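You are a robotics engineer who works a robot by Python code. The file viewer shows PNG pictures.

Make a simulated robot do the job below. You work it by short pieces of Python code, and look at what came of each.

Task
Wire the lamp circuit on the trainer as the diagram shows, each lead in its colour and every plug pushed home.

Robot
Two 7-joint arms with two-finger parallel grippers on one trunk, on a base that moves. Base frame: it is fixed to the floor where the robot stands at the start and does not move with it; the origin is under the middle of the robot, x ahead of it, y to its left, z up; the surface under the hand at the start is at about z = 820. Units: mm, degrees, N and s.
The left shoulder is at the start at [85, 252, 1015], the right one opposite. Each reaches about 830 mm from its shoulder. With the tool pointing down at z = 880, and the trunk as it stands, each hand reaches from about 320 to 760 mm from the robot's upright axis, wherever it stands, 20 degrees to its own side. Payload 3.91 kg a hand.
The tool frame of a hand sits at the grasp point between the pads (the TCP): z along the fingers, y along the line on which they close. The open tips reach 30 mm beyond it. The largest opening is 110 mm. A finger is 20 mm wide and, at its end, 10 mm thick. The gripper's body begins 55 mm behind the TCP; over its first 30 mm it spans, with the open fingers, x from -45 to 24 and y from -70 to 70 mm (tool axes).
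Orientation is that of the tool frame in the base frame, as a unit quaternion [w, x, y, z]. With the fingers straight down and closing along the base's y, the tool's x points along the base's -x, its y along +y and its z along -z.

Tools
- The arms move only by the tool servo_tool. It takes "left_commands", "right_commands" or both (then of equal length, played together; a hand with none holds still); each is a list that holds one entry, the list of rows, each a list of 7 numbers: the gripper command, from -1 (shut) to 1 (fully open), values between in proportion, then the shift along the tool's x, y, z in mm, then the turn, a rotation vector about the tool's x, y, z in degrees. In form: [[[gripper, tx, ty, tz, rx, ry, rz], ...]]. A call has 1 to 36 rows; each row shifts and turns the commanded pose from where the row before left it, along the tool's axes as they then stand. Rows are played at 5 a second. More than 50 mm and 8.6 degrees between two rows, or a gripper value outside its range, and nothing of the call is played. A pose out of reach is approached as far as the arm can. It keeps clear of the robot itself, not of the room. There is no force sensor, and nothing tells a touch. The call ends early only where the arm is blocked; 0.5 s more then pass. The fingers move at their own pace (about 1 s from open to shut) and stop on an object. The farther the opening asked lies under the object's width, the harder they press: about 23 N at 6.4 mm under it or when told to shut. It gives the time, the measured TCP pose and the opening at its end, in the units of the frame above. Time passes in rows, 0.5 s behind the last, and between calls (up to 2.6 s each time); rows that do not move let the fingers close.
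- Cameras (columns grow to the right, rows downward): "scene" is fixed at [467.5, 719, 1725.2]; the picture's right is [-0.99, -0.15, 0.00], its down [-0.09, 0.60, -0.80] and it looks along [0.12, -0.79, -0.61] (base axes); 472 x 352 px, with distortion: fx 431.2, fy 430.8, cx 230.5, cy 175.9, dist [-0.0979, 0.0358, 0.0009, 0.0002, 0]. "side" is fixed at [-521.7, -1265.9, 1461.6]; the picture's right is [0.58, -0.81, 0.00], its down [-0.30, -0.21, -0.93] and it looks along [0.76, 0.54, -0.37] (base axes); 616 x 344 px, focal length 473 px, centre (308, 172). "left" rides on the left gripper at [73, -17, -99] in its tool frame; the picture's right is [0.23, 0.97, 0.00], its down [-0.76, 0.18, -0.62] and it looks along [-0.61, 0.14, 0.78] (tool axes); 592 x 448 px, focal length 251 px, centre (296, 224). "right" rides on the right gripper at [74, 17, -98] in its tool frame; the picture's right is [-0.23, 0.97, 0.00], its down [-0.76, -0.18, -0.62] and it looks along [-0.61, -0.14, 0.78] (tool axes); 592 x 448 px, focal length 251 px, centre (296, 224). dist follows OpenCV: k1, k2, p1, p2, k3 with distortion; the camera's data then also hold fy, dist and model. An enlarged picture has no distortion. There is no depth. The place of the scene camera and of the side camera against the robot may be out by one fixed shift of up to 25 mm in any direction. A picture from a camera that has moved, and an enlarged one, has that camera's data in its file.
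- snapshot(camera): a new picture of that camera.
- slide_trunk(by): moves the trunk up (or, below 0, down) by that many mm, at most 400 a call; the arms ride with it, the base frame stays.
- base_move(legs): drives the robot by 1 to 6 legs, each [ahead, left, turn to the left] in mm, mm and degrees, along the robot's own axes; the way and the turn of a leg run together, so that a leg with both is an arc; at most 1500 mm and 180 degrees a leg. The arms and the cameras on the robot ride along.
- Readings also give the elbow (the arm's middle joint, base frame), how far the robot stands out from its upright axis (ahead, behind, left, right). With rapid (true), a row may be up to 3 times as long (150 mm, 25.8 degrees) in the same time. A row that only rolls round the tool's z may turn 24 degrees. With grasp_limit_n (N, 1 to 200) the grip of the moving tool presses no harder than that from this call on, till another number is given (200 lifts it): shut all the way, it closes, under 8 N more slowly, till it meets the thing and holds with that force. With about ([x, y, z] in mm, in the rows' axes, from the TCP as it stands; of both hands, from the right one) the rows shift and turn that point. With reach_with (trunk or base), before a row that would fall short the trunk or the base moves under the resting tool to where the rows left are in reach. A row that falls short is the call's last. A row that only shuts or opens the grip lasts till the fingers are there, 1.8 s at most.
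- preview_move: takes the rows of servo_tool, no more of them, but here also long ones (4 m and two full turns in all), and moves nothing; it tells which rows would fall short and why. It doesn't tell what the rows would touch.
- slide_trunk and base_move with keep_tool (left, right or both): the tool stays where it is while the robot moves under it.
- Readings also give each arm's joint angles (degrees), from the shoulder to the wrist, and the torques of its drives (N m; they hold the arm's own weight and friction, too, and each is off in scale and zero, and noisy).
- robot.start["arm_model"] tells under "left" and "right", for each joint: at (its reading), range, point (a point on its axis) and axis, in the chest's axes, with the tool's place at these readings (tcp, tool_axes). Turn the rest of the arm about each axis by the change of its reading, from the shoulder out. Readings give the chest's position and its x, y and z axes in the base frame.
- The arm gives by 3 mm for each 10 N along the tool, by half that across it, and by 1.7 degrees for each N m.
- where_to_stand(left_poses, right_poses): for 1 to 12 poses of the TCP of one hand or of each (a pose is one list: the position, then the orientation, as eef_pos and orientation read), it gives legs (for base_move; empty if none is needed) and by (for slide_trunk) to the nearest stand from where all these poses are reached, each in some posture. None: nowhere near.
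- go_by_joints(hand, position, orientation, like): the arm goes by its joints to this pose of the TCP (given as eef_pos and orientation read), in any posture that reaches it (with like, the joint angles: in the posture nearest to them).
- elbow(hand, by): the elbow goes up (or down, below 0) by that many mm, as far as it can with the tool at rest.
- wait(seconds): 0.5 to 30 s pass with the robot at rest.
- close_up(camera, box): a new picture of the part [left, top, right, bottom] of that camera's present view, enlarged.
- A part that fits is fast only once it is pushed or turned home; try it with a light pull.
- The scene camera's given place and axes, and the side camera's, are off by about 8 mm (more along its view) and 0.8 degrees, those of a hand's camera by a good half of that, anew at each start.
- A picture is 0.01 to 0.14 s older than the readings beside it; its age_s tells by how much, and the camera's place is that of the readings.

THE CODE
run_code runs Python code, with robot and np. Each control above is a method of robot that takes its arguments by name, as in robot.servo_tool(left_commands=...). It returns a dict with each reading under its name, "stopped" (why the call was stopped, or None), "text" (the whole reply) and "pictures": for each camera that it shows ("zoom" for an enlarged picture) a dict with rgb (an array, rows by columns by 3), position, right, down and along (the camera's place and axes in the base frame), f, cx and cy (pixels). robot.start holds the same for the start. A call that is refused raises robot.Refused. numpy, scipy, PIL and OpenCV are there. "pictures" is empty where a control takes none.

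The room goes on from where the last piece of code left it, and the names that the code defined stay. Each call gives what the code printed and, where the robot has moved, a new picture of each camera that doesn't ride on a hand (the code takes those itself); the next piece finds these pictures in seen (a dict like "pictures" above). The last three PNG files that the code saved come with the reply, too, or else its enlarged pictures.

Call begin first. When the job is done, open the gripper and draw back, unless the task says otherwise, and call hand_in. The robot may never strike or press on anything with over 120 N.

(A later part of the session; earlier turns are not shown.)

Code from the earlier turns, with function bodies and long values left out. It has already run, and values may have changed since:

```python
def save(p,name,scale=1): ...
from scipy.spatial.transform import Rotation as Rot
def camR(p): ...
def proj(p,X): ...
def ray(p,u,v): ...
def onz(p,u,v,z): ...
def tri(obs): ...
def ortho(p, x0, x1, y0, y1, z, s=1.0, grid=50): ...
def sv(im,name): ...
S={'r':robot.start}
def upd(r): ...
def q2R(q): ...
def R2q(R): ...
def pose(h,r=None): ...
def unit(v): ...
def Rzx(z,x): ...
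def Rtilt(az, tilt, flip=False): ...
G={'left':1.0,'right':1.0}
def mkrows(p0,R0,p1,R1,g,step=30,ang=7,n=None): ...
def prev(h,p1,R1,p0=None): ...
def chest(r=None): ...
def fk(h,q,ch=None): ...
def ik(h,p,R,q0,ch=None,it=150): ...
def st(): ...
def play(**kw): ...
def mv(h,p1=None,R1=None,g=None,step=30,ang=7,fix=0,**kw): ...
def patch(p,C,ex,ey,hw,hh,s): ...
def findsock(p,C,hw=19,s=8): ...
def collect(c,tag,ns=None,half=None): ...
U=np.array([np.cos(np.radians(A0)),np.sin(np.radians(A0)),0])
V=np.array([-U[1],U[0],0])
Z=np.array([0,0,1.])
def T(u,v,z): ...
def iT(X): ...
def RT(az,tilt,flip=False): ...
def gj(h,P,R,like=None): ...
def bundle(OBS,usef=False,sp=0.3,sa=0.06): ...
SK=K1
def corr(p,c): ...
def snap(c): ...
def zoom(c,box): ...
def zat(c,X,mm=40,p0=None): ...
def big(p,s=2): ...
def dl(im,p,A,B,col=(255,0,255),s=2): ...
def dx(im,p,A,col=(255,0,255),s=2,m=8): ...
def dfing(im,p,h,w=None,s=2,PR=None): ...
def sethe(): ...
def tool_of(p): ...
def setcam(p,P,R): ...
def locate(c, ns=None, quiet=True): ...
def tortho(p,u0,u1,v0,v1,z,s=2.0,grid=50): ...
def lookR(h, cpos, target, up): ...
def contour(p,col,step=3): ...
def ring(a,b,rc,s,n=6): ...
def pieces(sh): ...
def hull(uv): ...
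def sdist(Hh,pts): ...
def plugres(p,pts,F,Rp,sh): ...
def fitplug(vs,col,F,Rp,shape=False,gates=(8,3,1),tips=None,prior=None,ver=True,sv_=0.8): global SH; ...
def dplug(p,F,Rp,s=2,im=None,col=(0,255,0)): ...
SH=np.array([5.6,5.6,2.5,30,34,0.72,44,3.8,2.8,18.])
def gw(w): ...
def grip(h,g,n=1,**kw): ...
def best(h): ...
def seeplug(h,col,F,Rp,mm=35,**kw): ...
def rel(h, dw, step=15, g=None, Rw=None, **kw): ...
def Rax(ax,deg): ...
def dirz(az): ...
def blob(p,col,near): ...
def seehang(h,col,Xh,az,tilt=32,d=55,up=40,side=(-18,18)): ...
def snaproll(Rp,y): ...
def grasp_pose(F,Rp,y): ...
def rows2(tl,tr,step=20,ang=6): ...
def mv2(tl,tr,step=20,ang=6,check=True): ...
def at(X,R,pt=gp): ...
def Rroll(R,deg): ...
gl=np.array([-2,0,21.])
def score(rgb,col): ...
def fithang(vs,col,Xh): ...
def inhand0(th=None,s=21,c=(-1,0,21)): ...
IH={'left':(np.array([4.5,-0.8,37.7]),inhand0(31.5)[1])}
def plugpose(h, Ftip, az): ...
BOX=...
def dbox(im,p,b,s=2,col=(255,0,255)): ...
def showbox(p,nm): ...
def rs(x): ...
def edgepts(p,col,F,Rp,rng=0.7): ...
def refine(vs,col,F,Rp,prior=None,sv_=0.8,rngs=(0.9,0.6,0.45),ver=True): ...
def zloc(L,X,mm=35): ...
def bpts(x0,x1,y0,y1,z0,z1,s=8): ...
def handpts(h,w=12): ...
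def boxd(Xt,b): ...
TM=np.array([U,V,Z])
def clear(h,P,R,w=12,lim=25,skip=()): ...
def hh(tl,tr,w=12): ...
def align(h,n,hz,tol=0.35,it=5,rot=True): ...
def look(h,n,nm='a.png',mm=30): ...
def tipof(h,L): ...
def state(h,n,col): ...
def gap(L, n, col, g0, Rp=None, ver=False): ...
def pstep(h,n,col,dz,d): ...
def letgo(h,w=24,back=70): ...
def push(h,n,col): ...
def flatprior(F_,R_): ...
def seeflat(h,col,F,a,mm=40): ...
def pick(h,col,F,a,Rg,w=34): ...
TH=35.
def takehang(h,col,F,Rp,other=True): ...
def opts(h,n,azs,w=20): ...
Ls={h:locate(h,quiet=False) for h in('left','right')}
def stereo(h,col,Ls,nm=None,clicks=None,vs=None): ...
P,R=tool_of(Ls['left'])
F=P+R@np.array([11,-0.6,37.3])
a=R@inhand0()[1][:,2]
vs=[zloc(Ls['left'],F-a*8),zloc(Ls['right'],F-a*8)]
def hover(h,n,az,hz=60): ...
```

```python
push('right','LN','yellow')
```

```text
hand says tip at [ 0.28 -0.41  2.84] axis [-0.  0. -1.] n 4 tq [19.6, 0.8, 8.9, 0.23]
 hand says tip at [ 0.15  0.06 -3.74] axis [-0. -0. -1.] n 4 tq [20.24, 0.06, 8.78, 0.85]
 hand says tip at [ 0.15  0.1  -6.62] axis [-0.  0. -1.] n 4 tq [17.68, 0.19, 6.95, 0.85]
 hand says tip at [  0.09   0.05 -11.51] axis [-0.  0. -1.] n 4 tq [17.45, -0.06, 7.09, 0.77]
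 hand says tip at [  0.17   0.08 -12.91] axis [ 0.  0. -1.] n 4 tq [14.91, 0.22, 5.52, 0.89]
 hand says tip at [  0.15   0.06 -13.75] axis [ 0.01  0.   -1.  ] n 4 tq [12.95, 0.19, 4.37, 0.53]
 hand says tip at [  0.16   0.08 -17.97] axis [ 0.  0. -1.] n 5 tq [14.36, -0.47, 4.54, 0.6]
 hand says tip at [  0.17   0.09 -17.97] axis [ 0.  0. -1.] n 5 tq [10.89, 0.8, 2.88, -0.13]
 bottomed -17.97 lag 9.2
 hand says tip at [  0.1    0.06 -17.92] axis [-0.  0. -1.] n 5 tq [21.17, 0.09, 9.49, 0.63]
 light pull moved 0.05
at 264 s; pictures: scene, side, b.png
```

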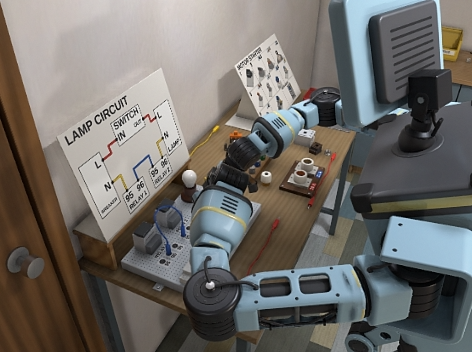

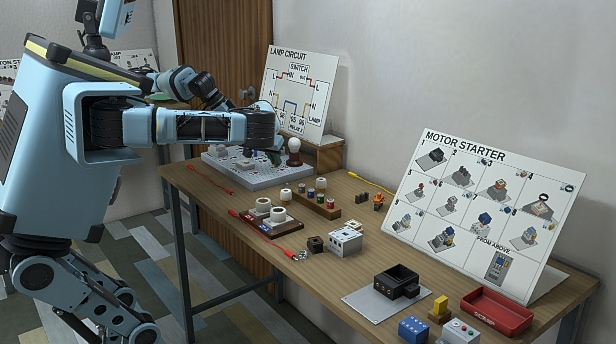

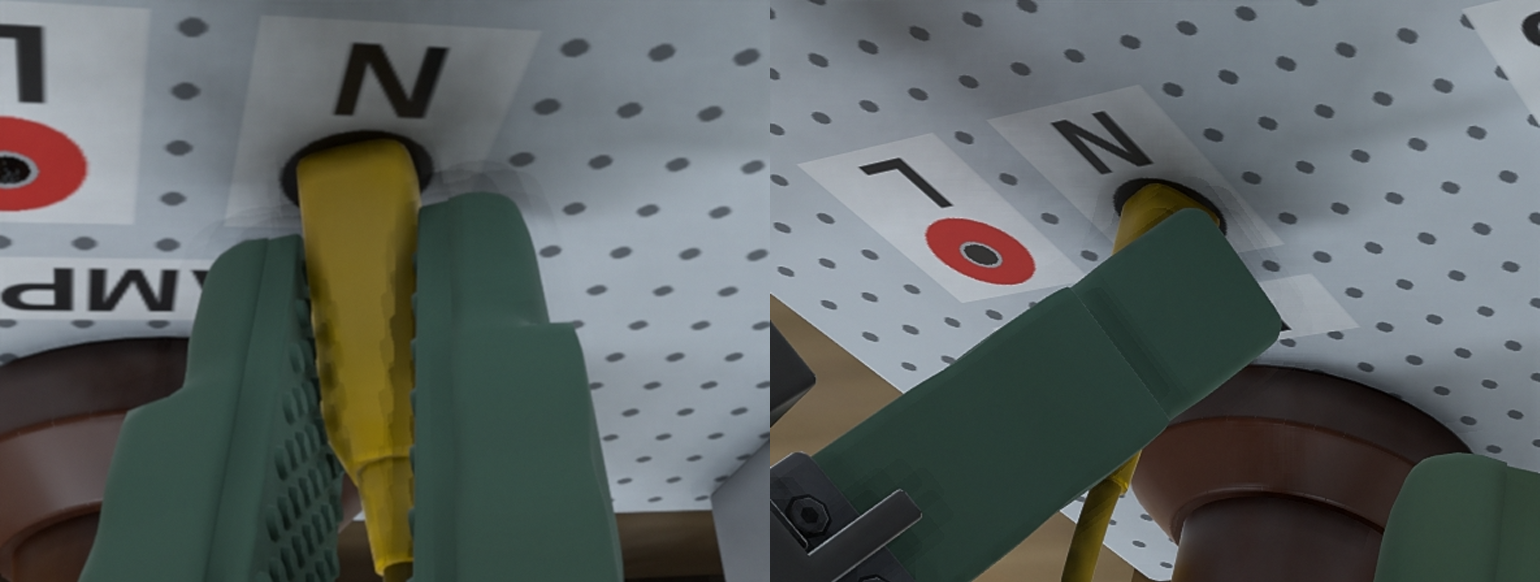

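```python
letgo('right')
def handpts(h,w=12):
    yc=-17 if h=='left' else 17; o={}
    o['fing']=np.vstack([np.vstack([bpts(-10,10,w/2,w/2+10.7,8,30,3),bpts(-10,10,w/2,w/2+15,-5,8,3),bpts(-10,10,w/2,w/2+17.5,-40,-5,4),bpts(-13,13,w/2-5,w/2+22,-55,-40)])*[1,sg,1] for sg in(1,-1)])
    o['body']=np.vstack([bpts(-24,24,-70,70,-104,-55),bpts(-45,-24,-25,25,-95,-57)])
    c=bpts(-13,13,-16,16,-14,14,6)@Rot.from_euler('y',-40,degrees=True).as_matrix().T+[84,yc,-112]
    o['cam']=np.vstack([c,bpts(30,80,min(0,yc)-5,max(0,yc)+5,-135,-115)])
    t=np.linspace(0,2*np.pi,24,endpoint=False)
    o['wrist']=np.vstack([np.stack([r*np.cos(t),r*np.sin(t),np.full(24,z)],1) for z,r in((-110,36),(-130,36),(-150,42),(-160,52),(-190,56),(-220,52),(-230,35))])
    return o
def clear(h,P,R,w=12,lim=25,skip=()):
    out=[]
    for k,X in handpts(h,w).items():
        Xw=P+X@R.T; Xt=Xw@TM.T
        for n,b in BOX.items():
            if n in skip: continue
            if n.startswith('p_'):
                D=Xw-SK[n[2:]]; r=np.linalg.norm(D[:,:2],axis=1)
                d=min(np.hypot(np.maximum(D[:,2]-hh_,0),r-rr).min() if (r>rr).all() else np.where(D[:,2]<hh_,r-rr,np.hypot(D[:,2]-hh_,np.maximum(r-rr,0))).min() for rr,hh_ in((7.2,30),(5.5,33),(3.8,44)))
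            else: d=boxd(Xt,b)
            if d<lim: out.append((k,n,round(float(d),1)))
    return out
opts('left','R2_96',(0,10,20,30,40),w=18)
tr=at(T(680,-130,940),RT(65,32),gl); tl=plugpose('left',SK['R2_96']-Z*18,25); print(hh(tl,tr,12),clear('right',*tr,70))
mv2(None,tr); grip('right',gw(70))
print(prev('left',*plugpose('left',SK['R2_96']-Z*25,25)))
```

```text
left R2_96 0 [('fing', 'p_R2_95', -0.1), ('fing', 'c_R2_95', 0.8), ('body', 'c_R2_95', 5.6)] [ 90.  14. -72.  85.  31. -82.  65.] 0
left R2_96 10 [('fing', 'r2lo', 17.9), ('fing', 'p_R2_95', 0.8), ('fing', 'c_R2_95', 3.4), ('body', 'c_R2_95', 7.6)] [ 91.  11. -73.  82.  29. -87.  74.] 0
left R2_96 20 [('fing', 'r2lo', 15.6), ('fing', 'p_R2_95', 1.9), ('fing', 'c_R2_95', 6.9), ('body', 'c_R2_95', 10.9)] [ 92.   8. -74.  78.  28. -92.  82.] 0
left R2_96 30 [('fing', 'r2lo', 13.9), ('fing', 'p_R2_95', -0.0), ('fing', 'c_R2_95', 10.0), ('body', 'c_R2_95', 14.6)] [ 93.   4. -75.  73.  28. -96.  90.] 0
left R2_96 40 [('fing', 'r2lo', 13.1), ('fing', 'p_R2_95', -2.8), ('fing', 'c_R2_95', 13.1), ('body', 'c_R2_95', 17.8)] [  94.   -0.  -75.   66.   28. -100.   97.] 0
66 []
every row is in reach
at 270 s; pictures: scene, side
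```

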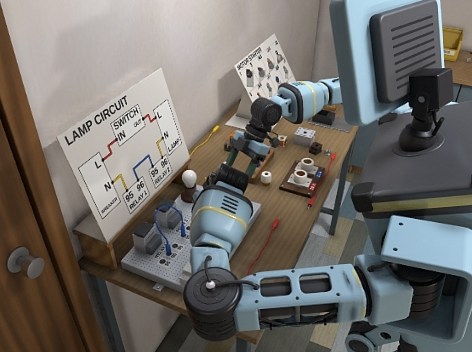

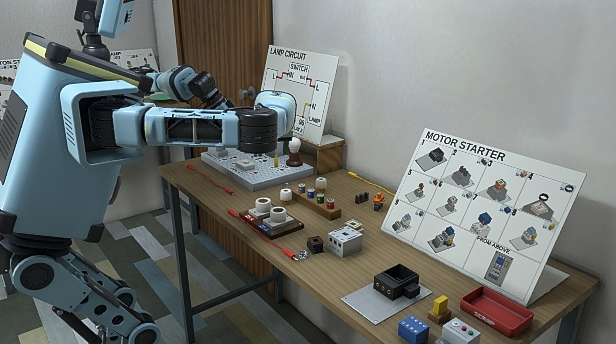

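```python
mv2(plugpose('left',T(690,40,915),20),None,ang=5)
mv2(plugpose('left',SK['R2_96']+Z*45-U*15-V*6,20),None)
hover('left','R2_96',20,hz=30); save(snap('left'),'b.png',2); st()
```

```text
hands 69 [('fing', 'p_R2_95', 3.6), ('fing', 'c_R2_95', 6.9), ('body', 'c_R2_95', 10.9)]
 tip err [ 1.75 -0.49 -3.95] tilt 0.17 n 5 0.013
 tip err [ 0.21 -0.06 -0.76] tilt 0.18 n 5 0.015
 tip err [ 0.21 -0.06 -5.96] tilt 0.18 n 5 0.016
 tip err [-0.48  0.3  -0.04] tilt 0.12 n 4 0.004
 tip err [-0.32  0.43  0.02] tilt 0.15 n 4 0.006
 tip err [ 0.07 -0.52  0.05] tilt 0.16 n 4 0.009
 tip err [-0.31  0.31  0.19] tilt 0.17 n 4 0.01
left [ 713.7 -183.7  903.9] z [ 0.59  0.03 -0.81] x [-0.81 -0.03 -0.59] w 11.3 q [103   9 -87  79  42 -88  90] elb [558.7, 117.6, 1073.9]
right [ 599.7 -344.3  955. ] z [ 0.37  0.39 -0.84] x [-0.57 -0.62 -0.54] w 70.1 q [114  46 -92 100  95 -55 -13] elb [266.0, -575.3, 1138.1]
base [106.4, -32.6, -17.0] chest [147.9, -45.9, 1152.6] t 277.3
at 277 s; pictures: scene, side, a.png, b.png
```

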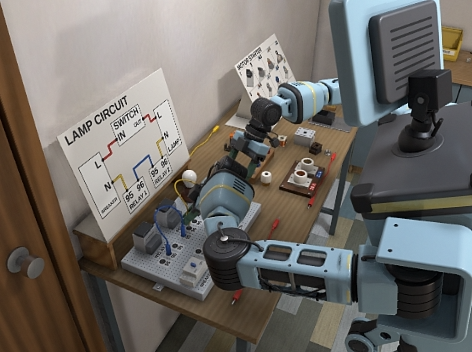

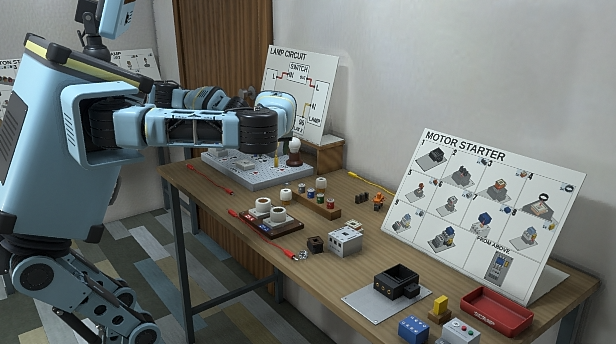

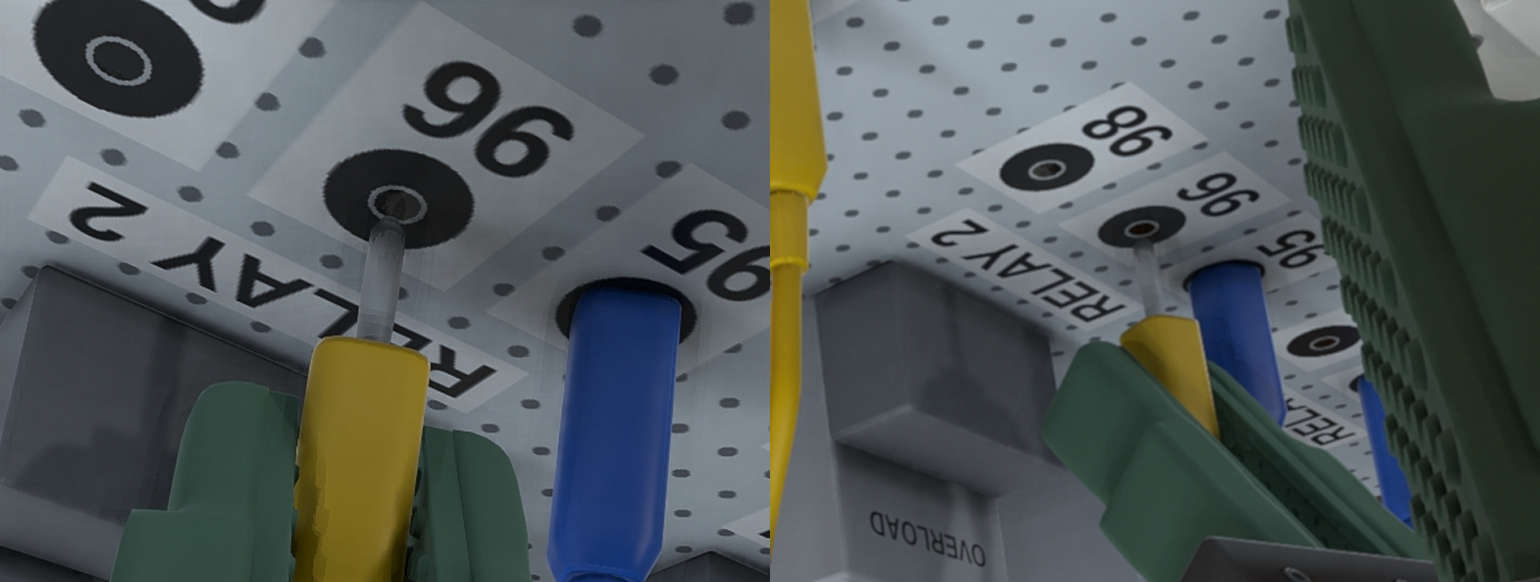

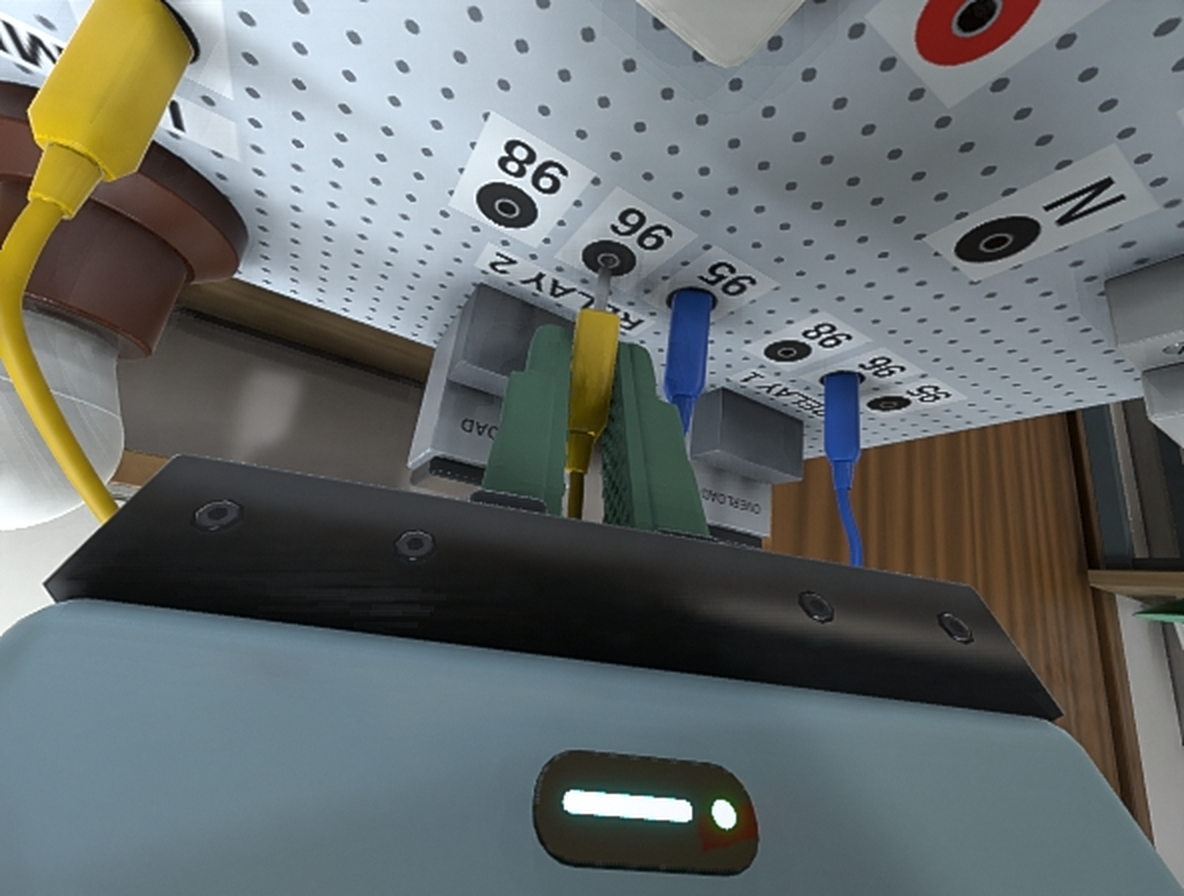

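```python
push('left','R2_96','yellow')
```

```text
hand says tip at [ 0.3  -0.31  2.61] axis [-0. -0. -1.] n 4 tq [20.44, -1.73, 6.68, 1.42]
 hand says tip at [ 0.05  0.06 -3.77] axis [ 0. -0. -1.] n 4 tq [17.85, -1.84, 6.18, 1.86]
 hand says tip at [ 0.08  0.11 -9.24] axis [ 0. -0. -1.] n 6 tq [17.63, -2.92, 5.61, 1.93]
 hand says tip at [  0.08   0.18 -11.72] axis [ 0.  0. -1.] n 5 tq [16.07, -1.23, 4.52, 1.82]
 hand says tip at [  0.09   0.16 -13.43] axis [ 0.01  0.   -1.  ] n 5 tq [13.1, -2.0, 3.13, 1.82]
 hand says tip at [  0.09   0.14 -16.85] axis [ 0.  0. -1.] n 5 tq [13.51, -2.44, 3.55, 1.25]
 hand says tip at [  0.11   0.15 -18.03] axis [ 0.01  0.   -1.  ] n 5 tq [11.75, -2.04, 2.92, 0.84]
 hand says tip at [  0.15   0.09 -18.04] axis [ 0.01  0.   -1.  ] n 5 tq [8.53, -2.11, 1.13, 1.0]
 bottomed -18.04 lag 9.4
 hand says tip at [  0.01   0.09 -18.03] axis [-0.  0. -1.] n 5 tq [20.54, -2.94, 7.53, 2.77]
 light pull moved 0.01
at 283 s; pictures: scene, side, b.png
```

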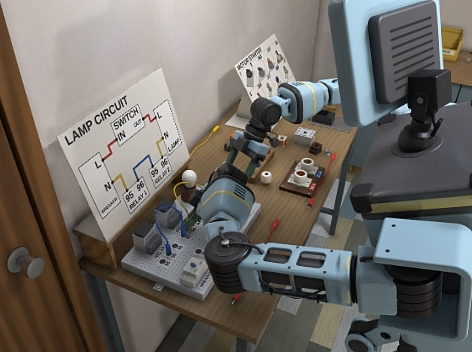

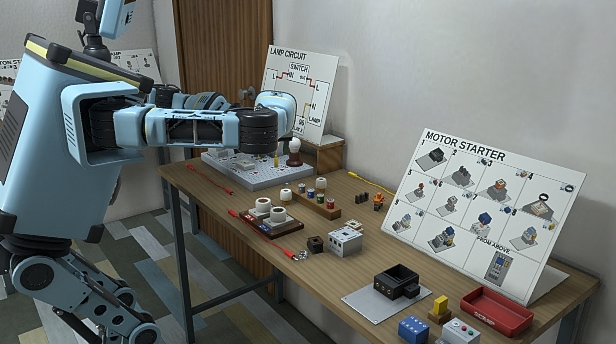

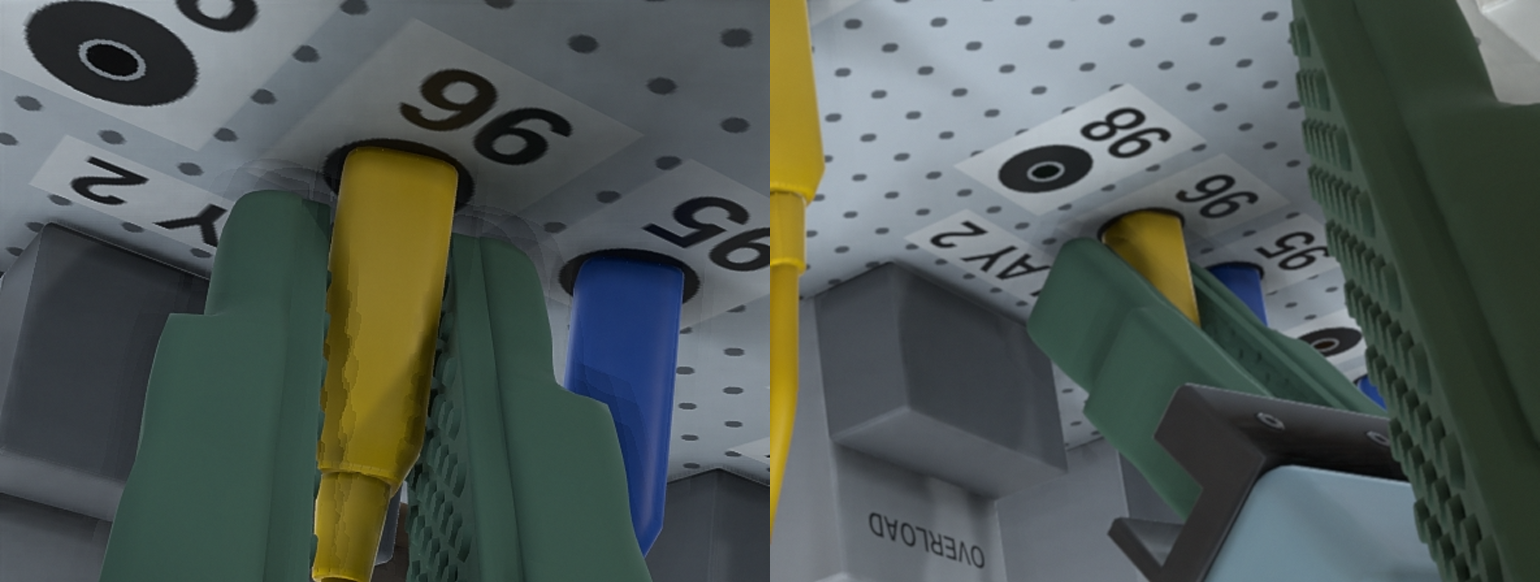

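```python
letgo('left',w=17.5)
mv2(at(T(600,130,1000),RT(-10,32),gl),at(T(640,-260,1020),RT(30,30),gl))
mv2(at(T(540,320,1060),RT(-35,30),gl),None)
grip('right',1)
save(zat('scene',T(730,30,880),150),'a.png',2)
mv2(None,(T(770,-370,1040),RT(0,30))); st()
pA=snap('right'); save(pA,'b.png',2); sv(tortho(pA,750,1020,-620,-120,825,2.6),'c.png')
```

```text
left [ 606.1  146.4 1077.4] z [ 0.3  -0.4  -0.87] x [-0.52  0.69 -0.5 ] w 17.3 q [118  82 -70 130  97 -76  13] elb [405.9, 478.1, 1149.9]
right [ 617.1 -589.1 1040.3] z [ 0.48 -0.15 -0.86] x [-0.82  0.26 -0.5 ] w 109.8 q [128  55 -96  85  80 -68  33] elb [221.2, -599.5, 1176.6]
base [106.5, -32.6, -17.0] chest [151.1, -45.5, 1149.0] t 294.0
at 294 s; pictures: scene, side, a.png, b.png, c.png
```

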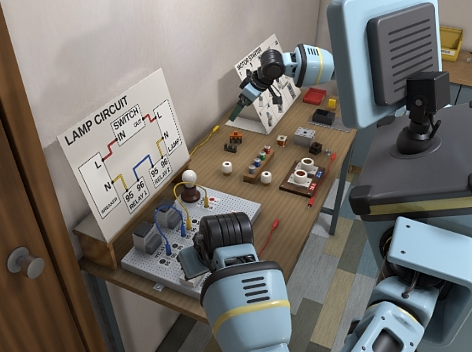

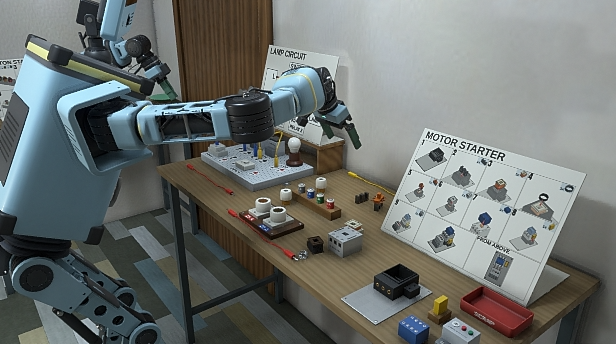

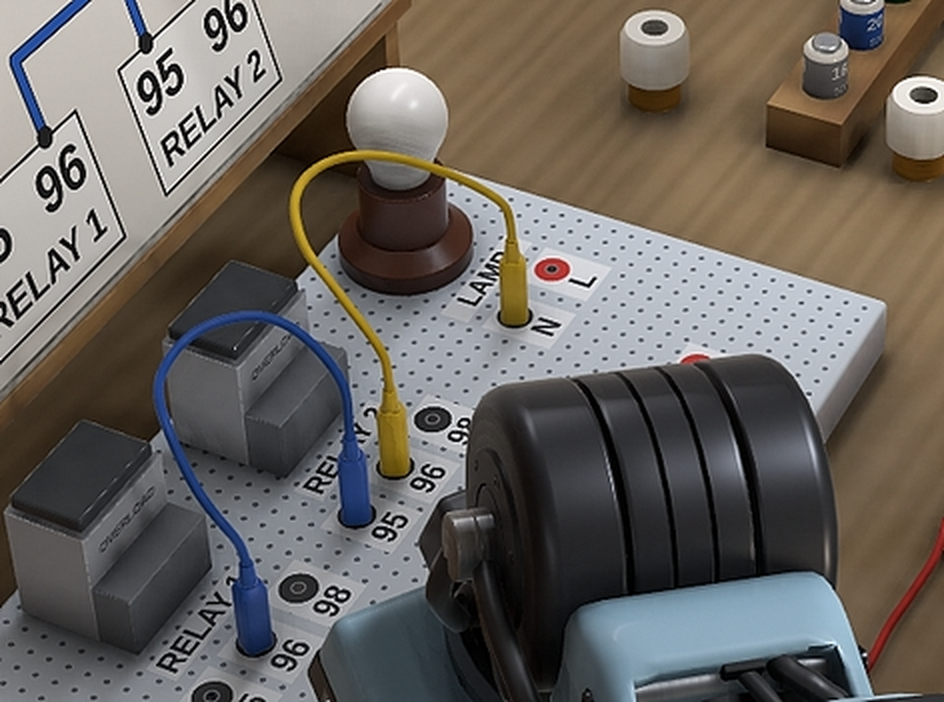

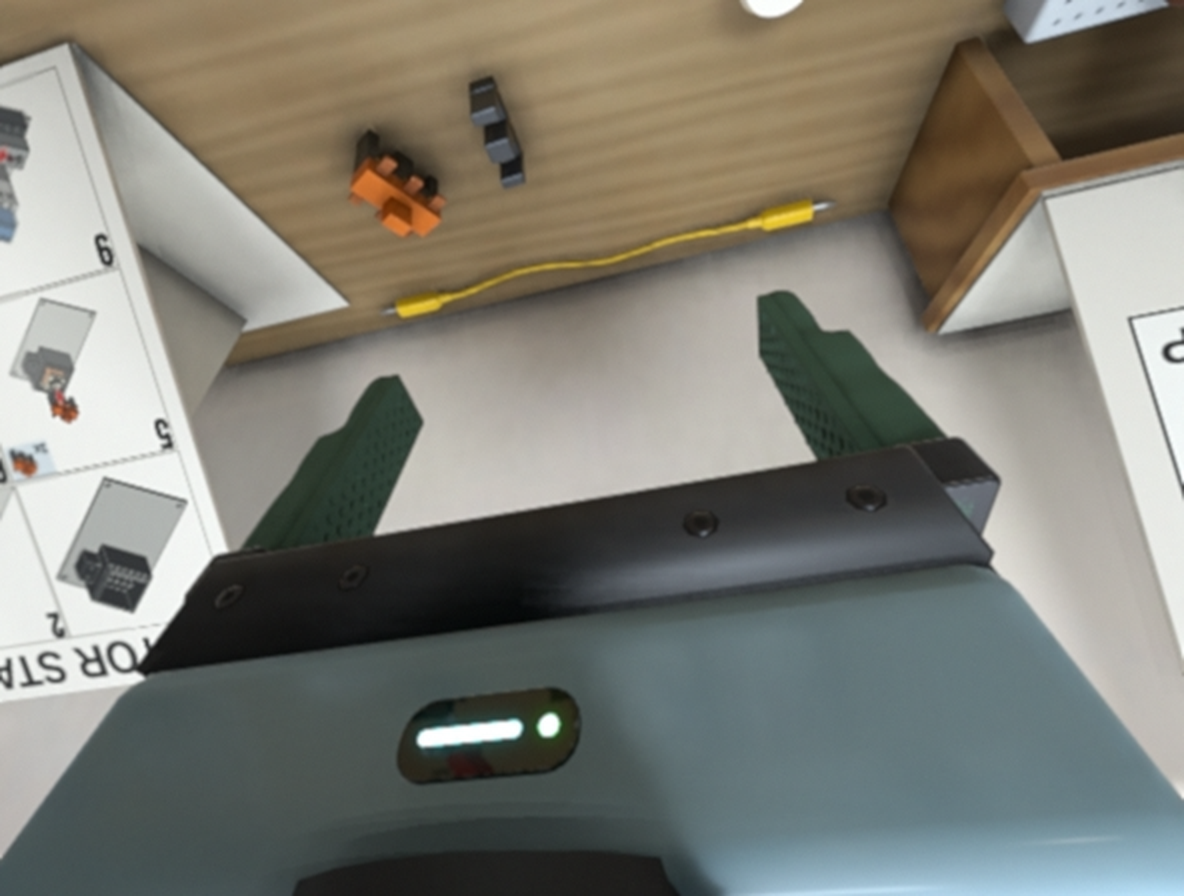

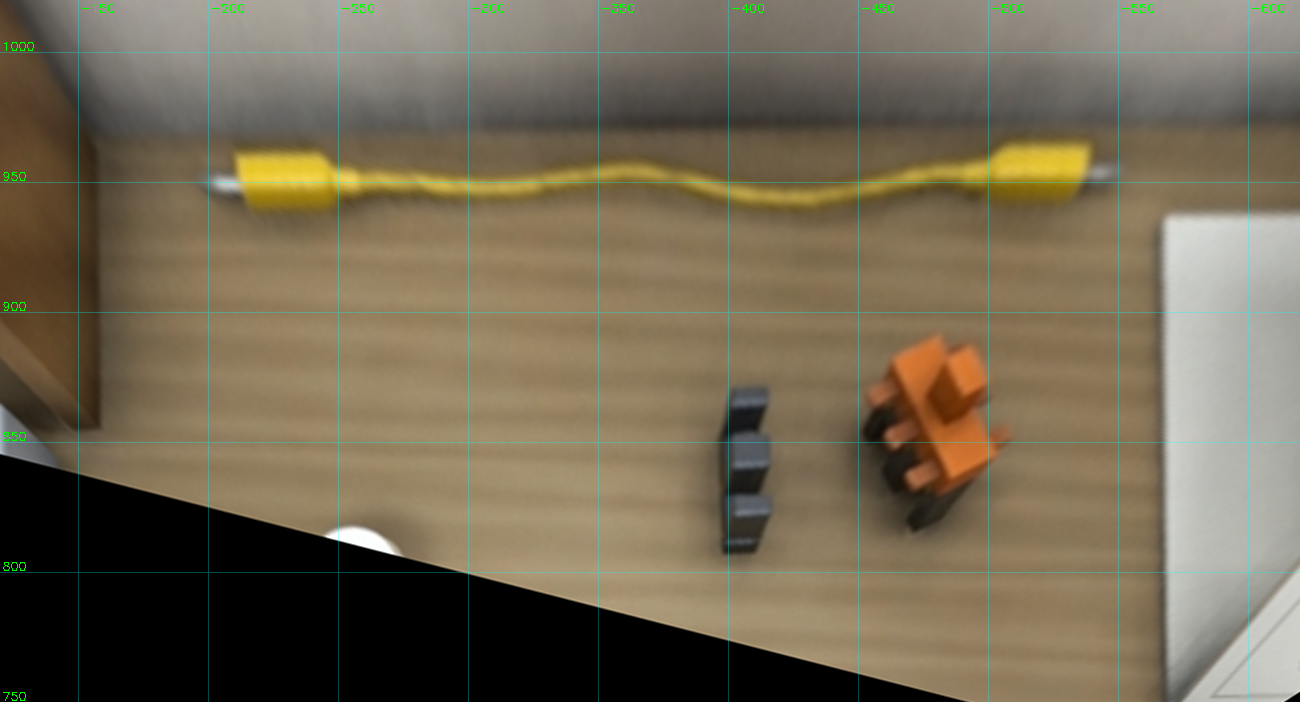

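```python
z1=zat('right',T(955,-230,825),55); save(z1,'a.png',2)
z2=zat('side',T(900,-240,850),100); save(z2,'b.png',2)
z3=zat('scene',T(950,-520,830),120); save(z3,'c.png',2)
```

```text
at 294 s; pictures: a.png, b.png, c.png
```

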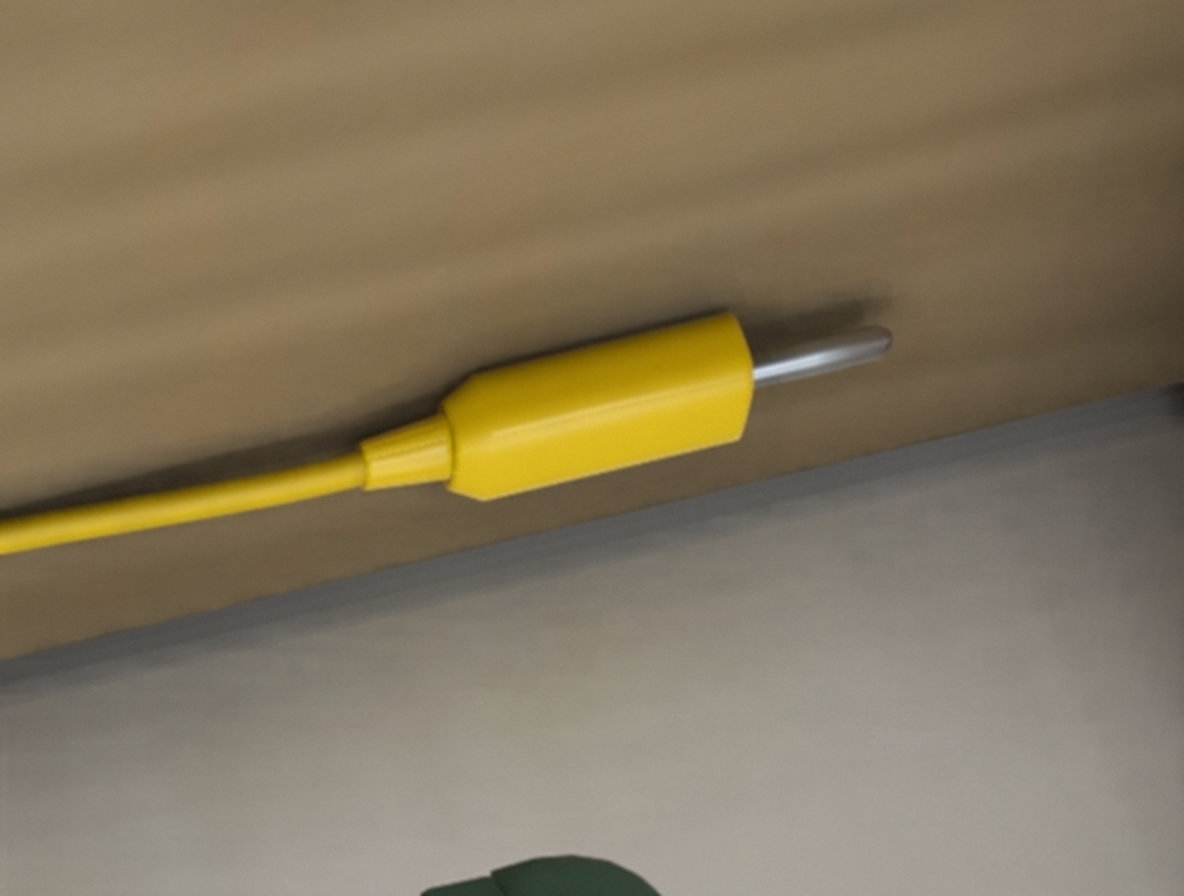

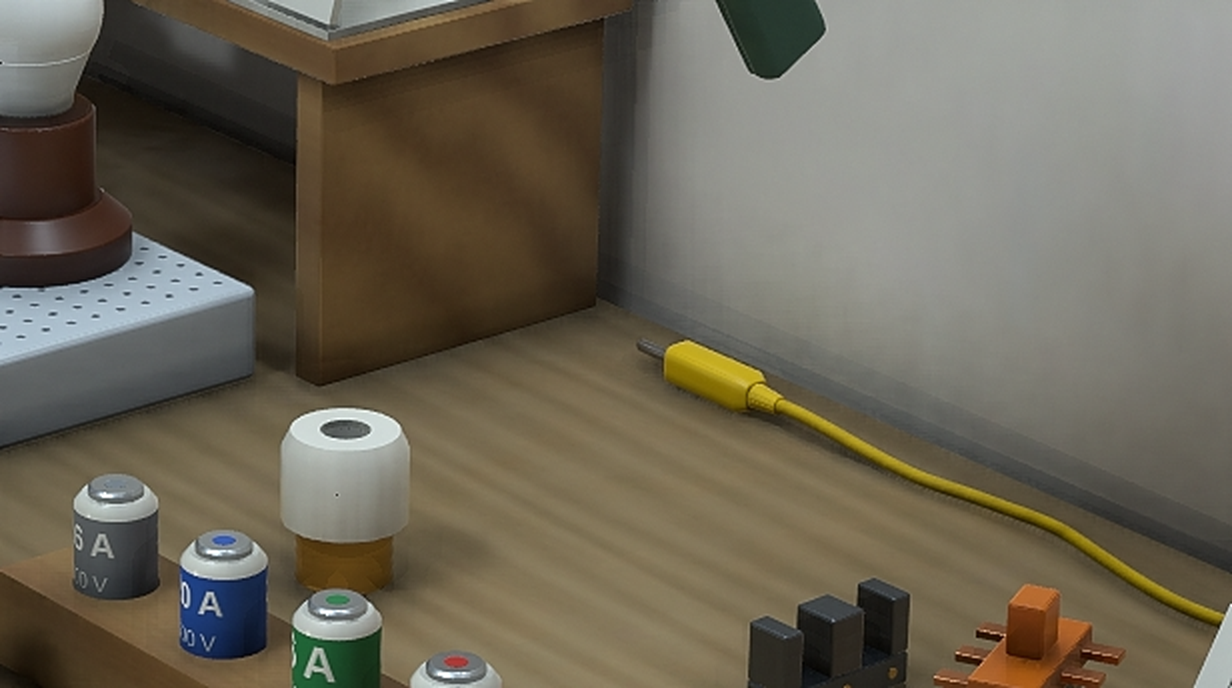

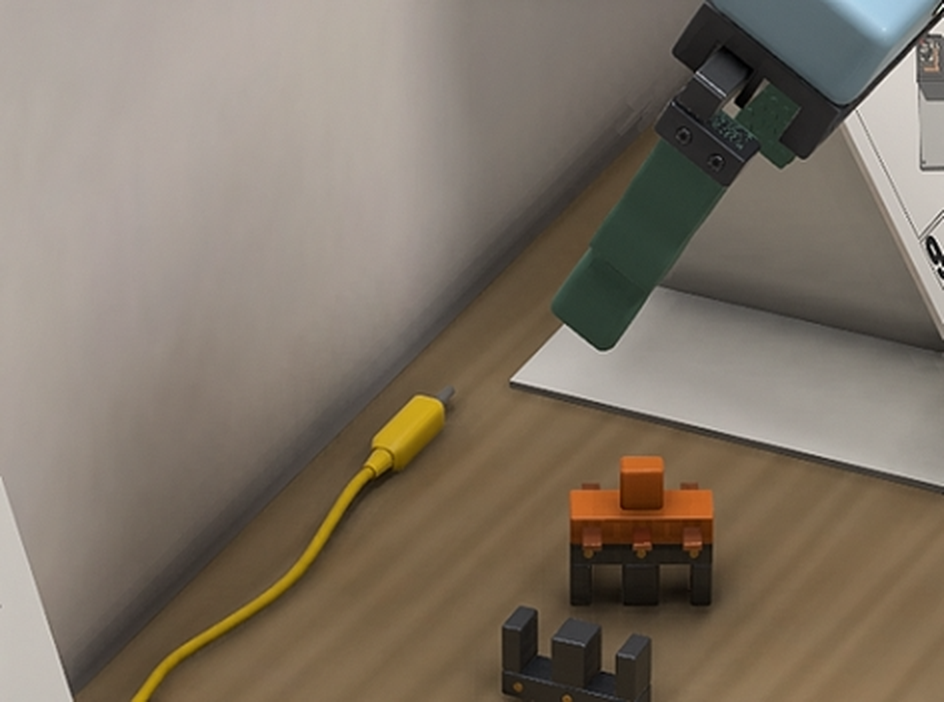

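```python
print('edge',iT(onz(z1,0/2,660/2,819)),iT(onz(z1,600/2,518/2,819)),iT(onz(z1,1170/2,386/2,819)))
print('edge side',iT(onz(z2,610/2,303/2,819)),iT(onz(z2,1228/2,570/2,819)),'shelf foot',iT(onz(z2,597/2,306/2,819)),iT(onz(z2,320/2,385/2,819)))
zz,Fy,Ry=seeflat('right','yellow',T(949,-213,825),V)
zc=zat('right',T(948,-370,821),130)
m=score(zc['rgb'],'yellow')>0; pts=[]
for u_ in range(10,590,12):
    k=np.where(m[:,u_])[0]
    if len(k): pts.append(iT(onz(zc,u_+.5,k.mean()+.5,821)))
print(np.array(pts)[:,:2].round(0).tolist())
z4=zoom('side',[200,230,380,344]); save(z4,'a.png',2); save(zc,'b.png',2)
```

```text
edge [ 975.91 -302.43  819.  ] [ 975.1  -224.42  819.  ] [ 974.9  -154.16  819.  ]
edge side [ 972.53 -154.66  819.  ] [ 976.29 -410.15  819.  ] shelf foot [ 967.66 -154.17  819.  ] [ 859.55 -153.54  819.  ]
plug F [ 948.29 -214.57  825.82] axis [-0.01  1.   -0.  ] centre in tool [-48.16 138.07 276.56]
[[865.0, -492.0], [892.0, -501.0], [939.0, -522.0], [957.0, -524.0], [957.0, -516.0], [957.0, -508.0], [957.0, -500.0], [957.0, -492.0], [957.0, -484.0], [956.0, -475.0], [954.0, -467.0], [952.0, -458.0], [950.0, -450.0], [949.0, -442.0], [947.0, -434.0], [947.0, -426.0], [947.0, -419.0], [948.0, -412.0], [949.0, -405.0], [951.0, -398.0], [952.0, -391.0], [954.0, -384.0], [956.0, -377.0], [957.0, -370.0], [958.0, -363.0], [957.0, -355.0], [956.0, -348.0], [955.0, -341.0], [954.0, -334.0], [953.0, -326.0], [952.0, -319.0], [951.0, -312.0], [952.0, -305.0], [952.0, -299.0], [952.0, -292.0], [953.0, -285.0], [953.0, -278.0], [954.0, -271.0], [954.0, -265.0], [954.0, -258.0], [953.0, -251.0], [953.0, -245.0], [954.0, -238.0], [954.0, -231.0], [954.0, -225.0], [954.0, -218.0], [954.0, -212.0]]
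at 294 s; pictures: a.png, b.png
```

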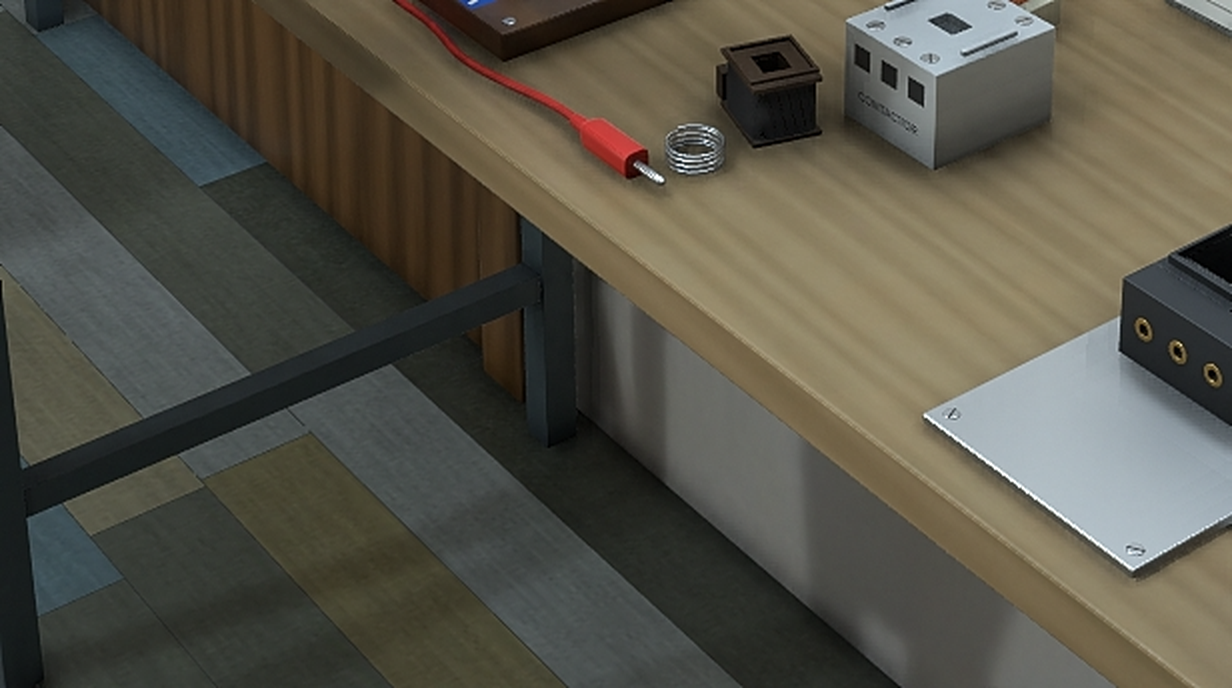

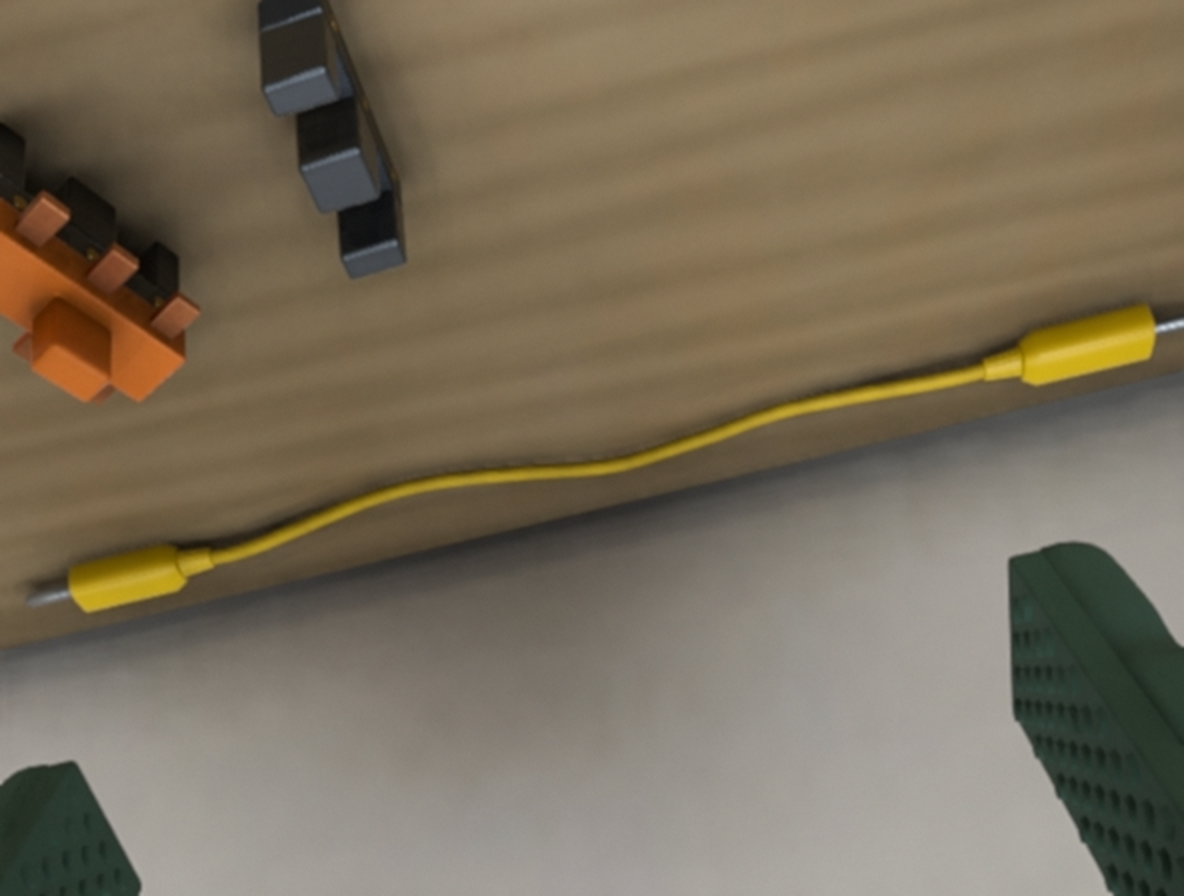

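```python
print('wall foot',iT(onz(z4,582/2,411/2,0)),iT(onz(z4,895/2,686/2,0)),'leg corner',iT(onz(z4,577/2,436/2,0)),iT(onz(z4,549/2,448/2,0)),'front leg',iT(onz(z4,42/2,680/2,0)))
def ony(p,u,v,vv):
    o,d=ray(p,u,v); return o+d*(vv-o@V)/(d@V)
print('shelf top', iT(ony(z2,335/2,62/2,-164)),iT(ony(z2,636/2,8/2,-164)))
print('shelf corners',iT(ony(pA,1030/2,172/2,-164)),iT(ony(pA,925/2,327/2,-164)))
```

```text
wall foot [972.85 259.     0.  ] [ 973.14 -139.77    0.  ] leg corner [951.2  234.32   0.  ] [924.51 235.09   0.  ] front leg [486.2  233.42   0.  ]
shelf top [ 855.82 -164.    924.27] [ 971.27 -164.    917.64]
shelf corners [ 851.74 -164.    921.9 ] [ 968.6  -164.    926.01]
at 294 s; pictures: none, as the robot has not moved
```

```python
BOX.update({'wall':(975,1100,-1200,400,0,2000),'shelf':(851,975,-165,280,905,926),'panel':(858,970,-155,-143,819,910),'diag':(858,975,-162,280,925,1250),
'cap1':(757,795,-288,-250,819,868),'cap2':(612,650,-296,-256,819,868),'fuses':(668,712,-450,-252,819,885),'ecore':(803,855,-415,-395,819,852),'orange':(812,868,-505,-450,819,872),'card':(742,940,-1000,-565,819,1130)})
mv2(at(T(470,320,1080),RT(-35,30),gl),(T(620,-200,1070),RT(0,27)))
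r=upd(robot.base_move(legs=[[0,-130,0],[120,0,0]])); print(r['stopped']); st()
def hookpose(uc,vc,zc,t=27): return at(T(uc,vc,zc),RT(0,t),np.array([10,0,30.]))
for a_ in((955,-251,820.5),(870,-251,820.5),(935,-251,860)):
    t=hookpose(*a_); q=ik('right',*t,S['r']['right_joint angles']); print(a_,clear('right',*t,80,lim=30),q[0].round(0),round(q[1]),iT(q[3][3]))
print(prev('right',*hookpose(955,-251,820.5)))
```

```text
None
left [ 615.2    6.7 1098.3] z [ 0.3  -0.39 -0.87] x [-0.53  0.69 -0.5 ] w 17.3 q [121  91 -64 140 105 -81  17] elb [436.8, 343.7, 1149.0]
right [ 609.  -540.5 1071.3] z [ 0.43 -0.14 -0.89] x [-0.85  0.28 -0.45] w 109.8 q [136  49 -94 119  81 -85  72] elb [324.8, -743.7, 1211.9]
base [185.5, -194.5, -17.0] chest [226.3, -206.6, 1145.2] t 300.0
(955, -251, 820.5) [('fing', 'shelf', 24.0), ('fing', 'table', 1.5), ('fing', 'wall', 2.2), ('body', 'shelf', 16.0), ('body', 'diag', 19.0), ('body', 'wall', 10.5), ('body', 'panel', 26.0)] [ 94.  14. -65.  58.  44. -72.  42.] 0 [ 610.06 -426.39 1018.76]
(870, -251, 820.5) [('fing', 'shelf', 24.0), ('fing', 'table', 1.5), ('body', 'shelf', 16.0), ('body', 'diag', 19.2), ('body', 'panel', 26.1), ('cam', 'cap1', 29.6), ('cam', 'fuses', 24.0)] [ 91.  26. -72.  86.  44. -80.  58.] 0 [ 588.06 -493.23 1009.69]
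(935, -251, 860) [('fing', 'shelf', 24.0), ('fing', 'diag', 27.0), ('fing', 'wall', 22.2), ('body', 'shelf', 16.4), ('body', 'diag', 19.0)] [ 97.  19. -69.  69.  48. -78.  47.] 0 [ 611.65 -452.97 1038.55]
every row is in reach
at 300 s; pictures: scene, side
```

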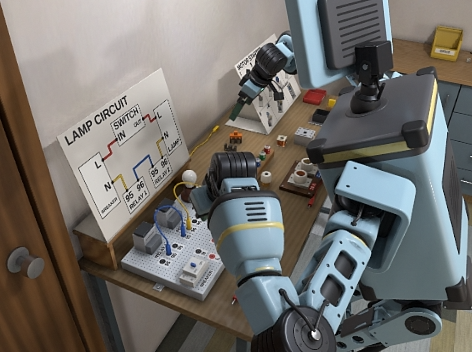

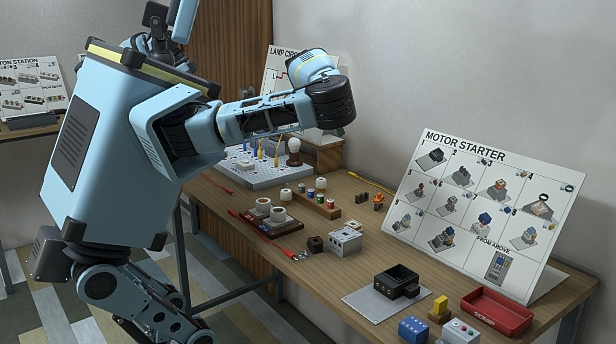

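```python
G['right']=gw(80)
Ph,Rh_=hookpose(955,-251,820.5,28)
mv2(None,(Ph-Rh_[:,2]*150,Rh_)); mv2(None,(Ph-Rh_[:,2]*45,Rh_),step=15)
zz,Fy,Ry=seeflat('right','yellow',Fy,V); P,R=tool_of(zz); print('corner',iT(P+R@[10,0,30]),'by reading',iT(pose('right')[0]+R@[10,0,30]))
im=dplug(zz,Fy,Ry); dl(im,zz,T(975,-150,819),T(975.7,-320,819)); sv(im,'a.png')
save(zat('side',T(940,-250,850),80),'b.png',2); save(zat('scene',T(940,-250,850),80),'c.png',2); st()
```

```text
plug F [ 947.28 -215.55  825.33] axis [-0.01  1.    0.  ] centre in tool [15.56 19.06 65.5 ]
corner [ 935.82 -249.65  859.27] by reading [ 935.73 -248.08  860.31]
left [ 616.7    7.7 1098.3] z [ 0.3  -0.39 -0.87] x [-0.53  0.69 -0.5 ] w 17.3 q [121  91 -65 140 105 -80  17] elb [434.4, 345.0, 1152.4]
right [ 808.3 -523.5  891.5] z [ 0.45 -0.14 -0.88] x [-0.84  0.27 -0.47] w 80.1 q [ 114   20 -101   70   68  -61   58] elb [450.9, -631.8, 1119.1]
base [185.8, -194.6, -17.0] chest [227.8, -205.5, 1149.6] t 304.4
at 304 s; pictures: scene, side, a.png, b.png, c.png
```

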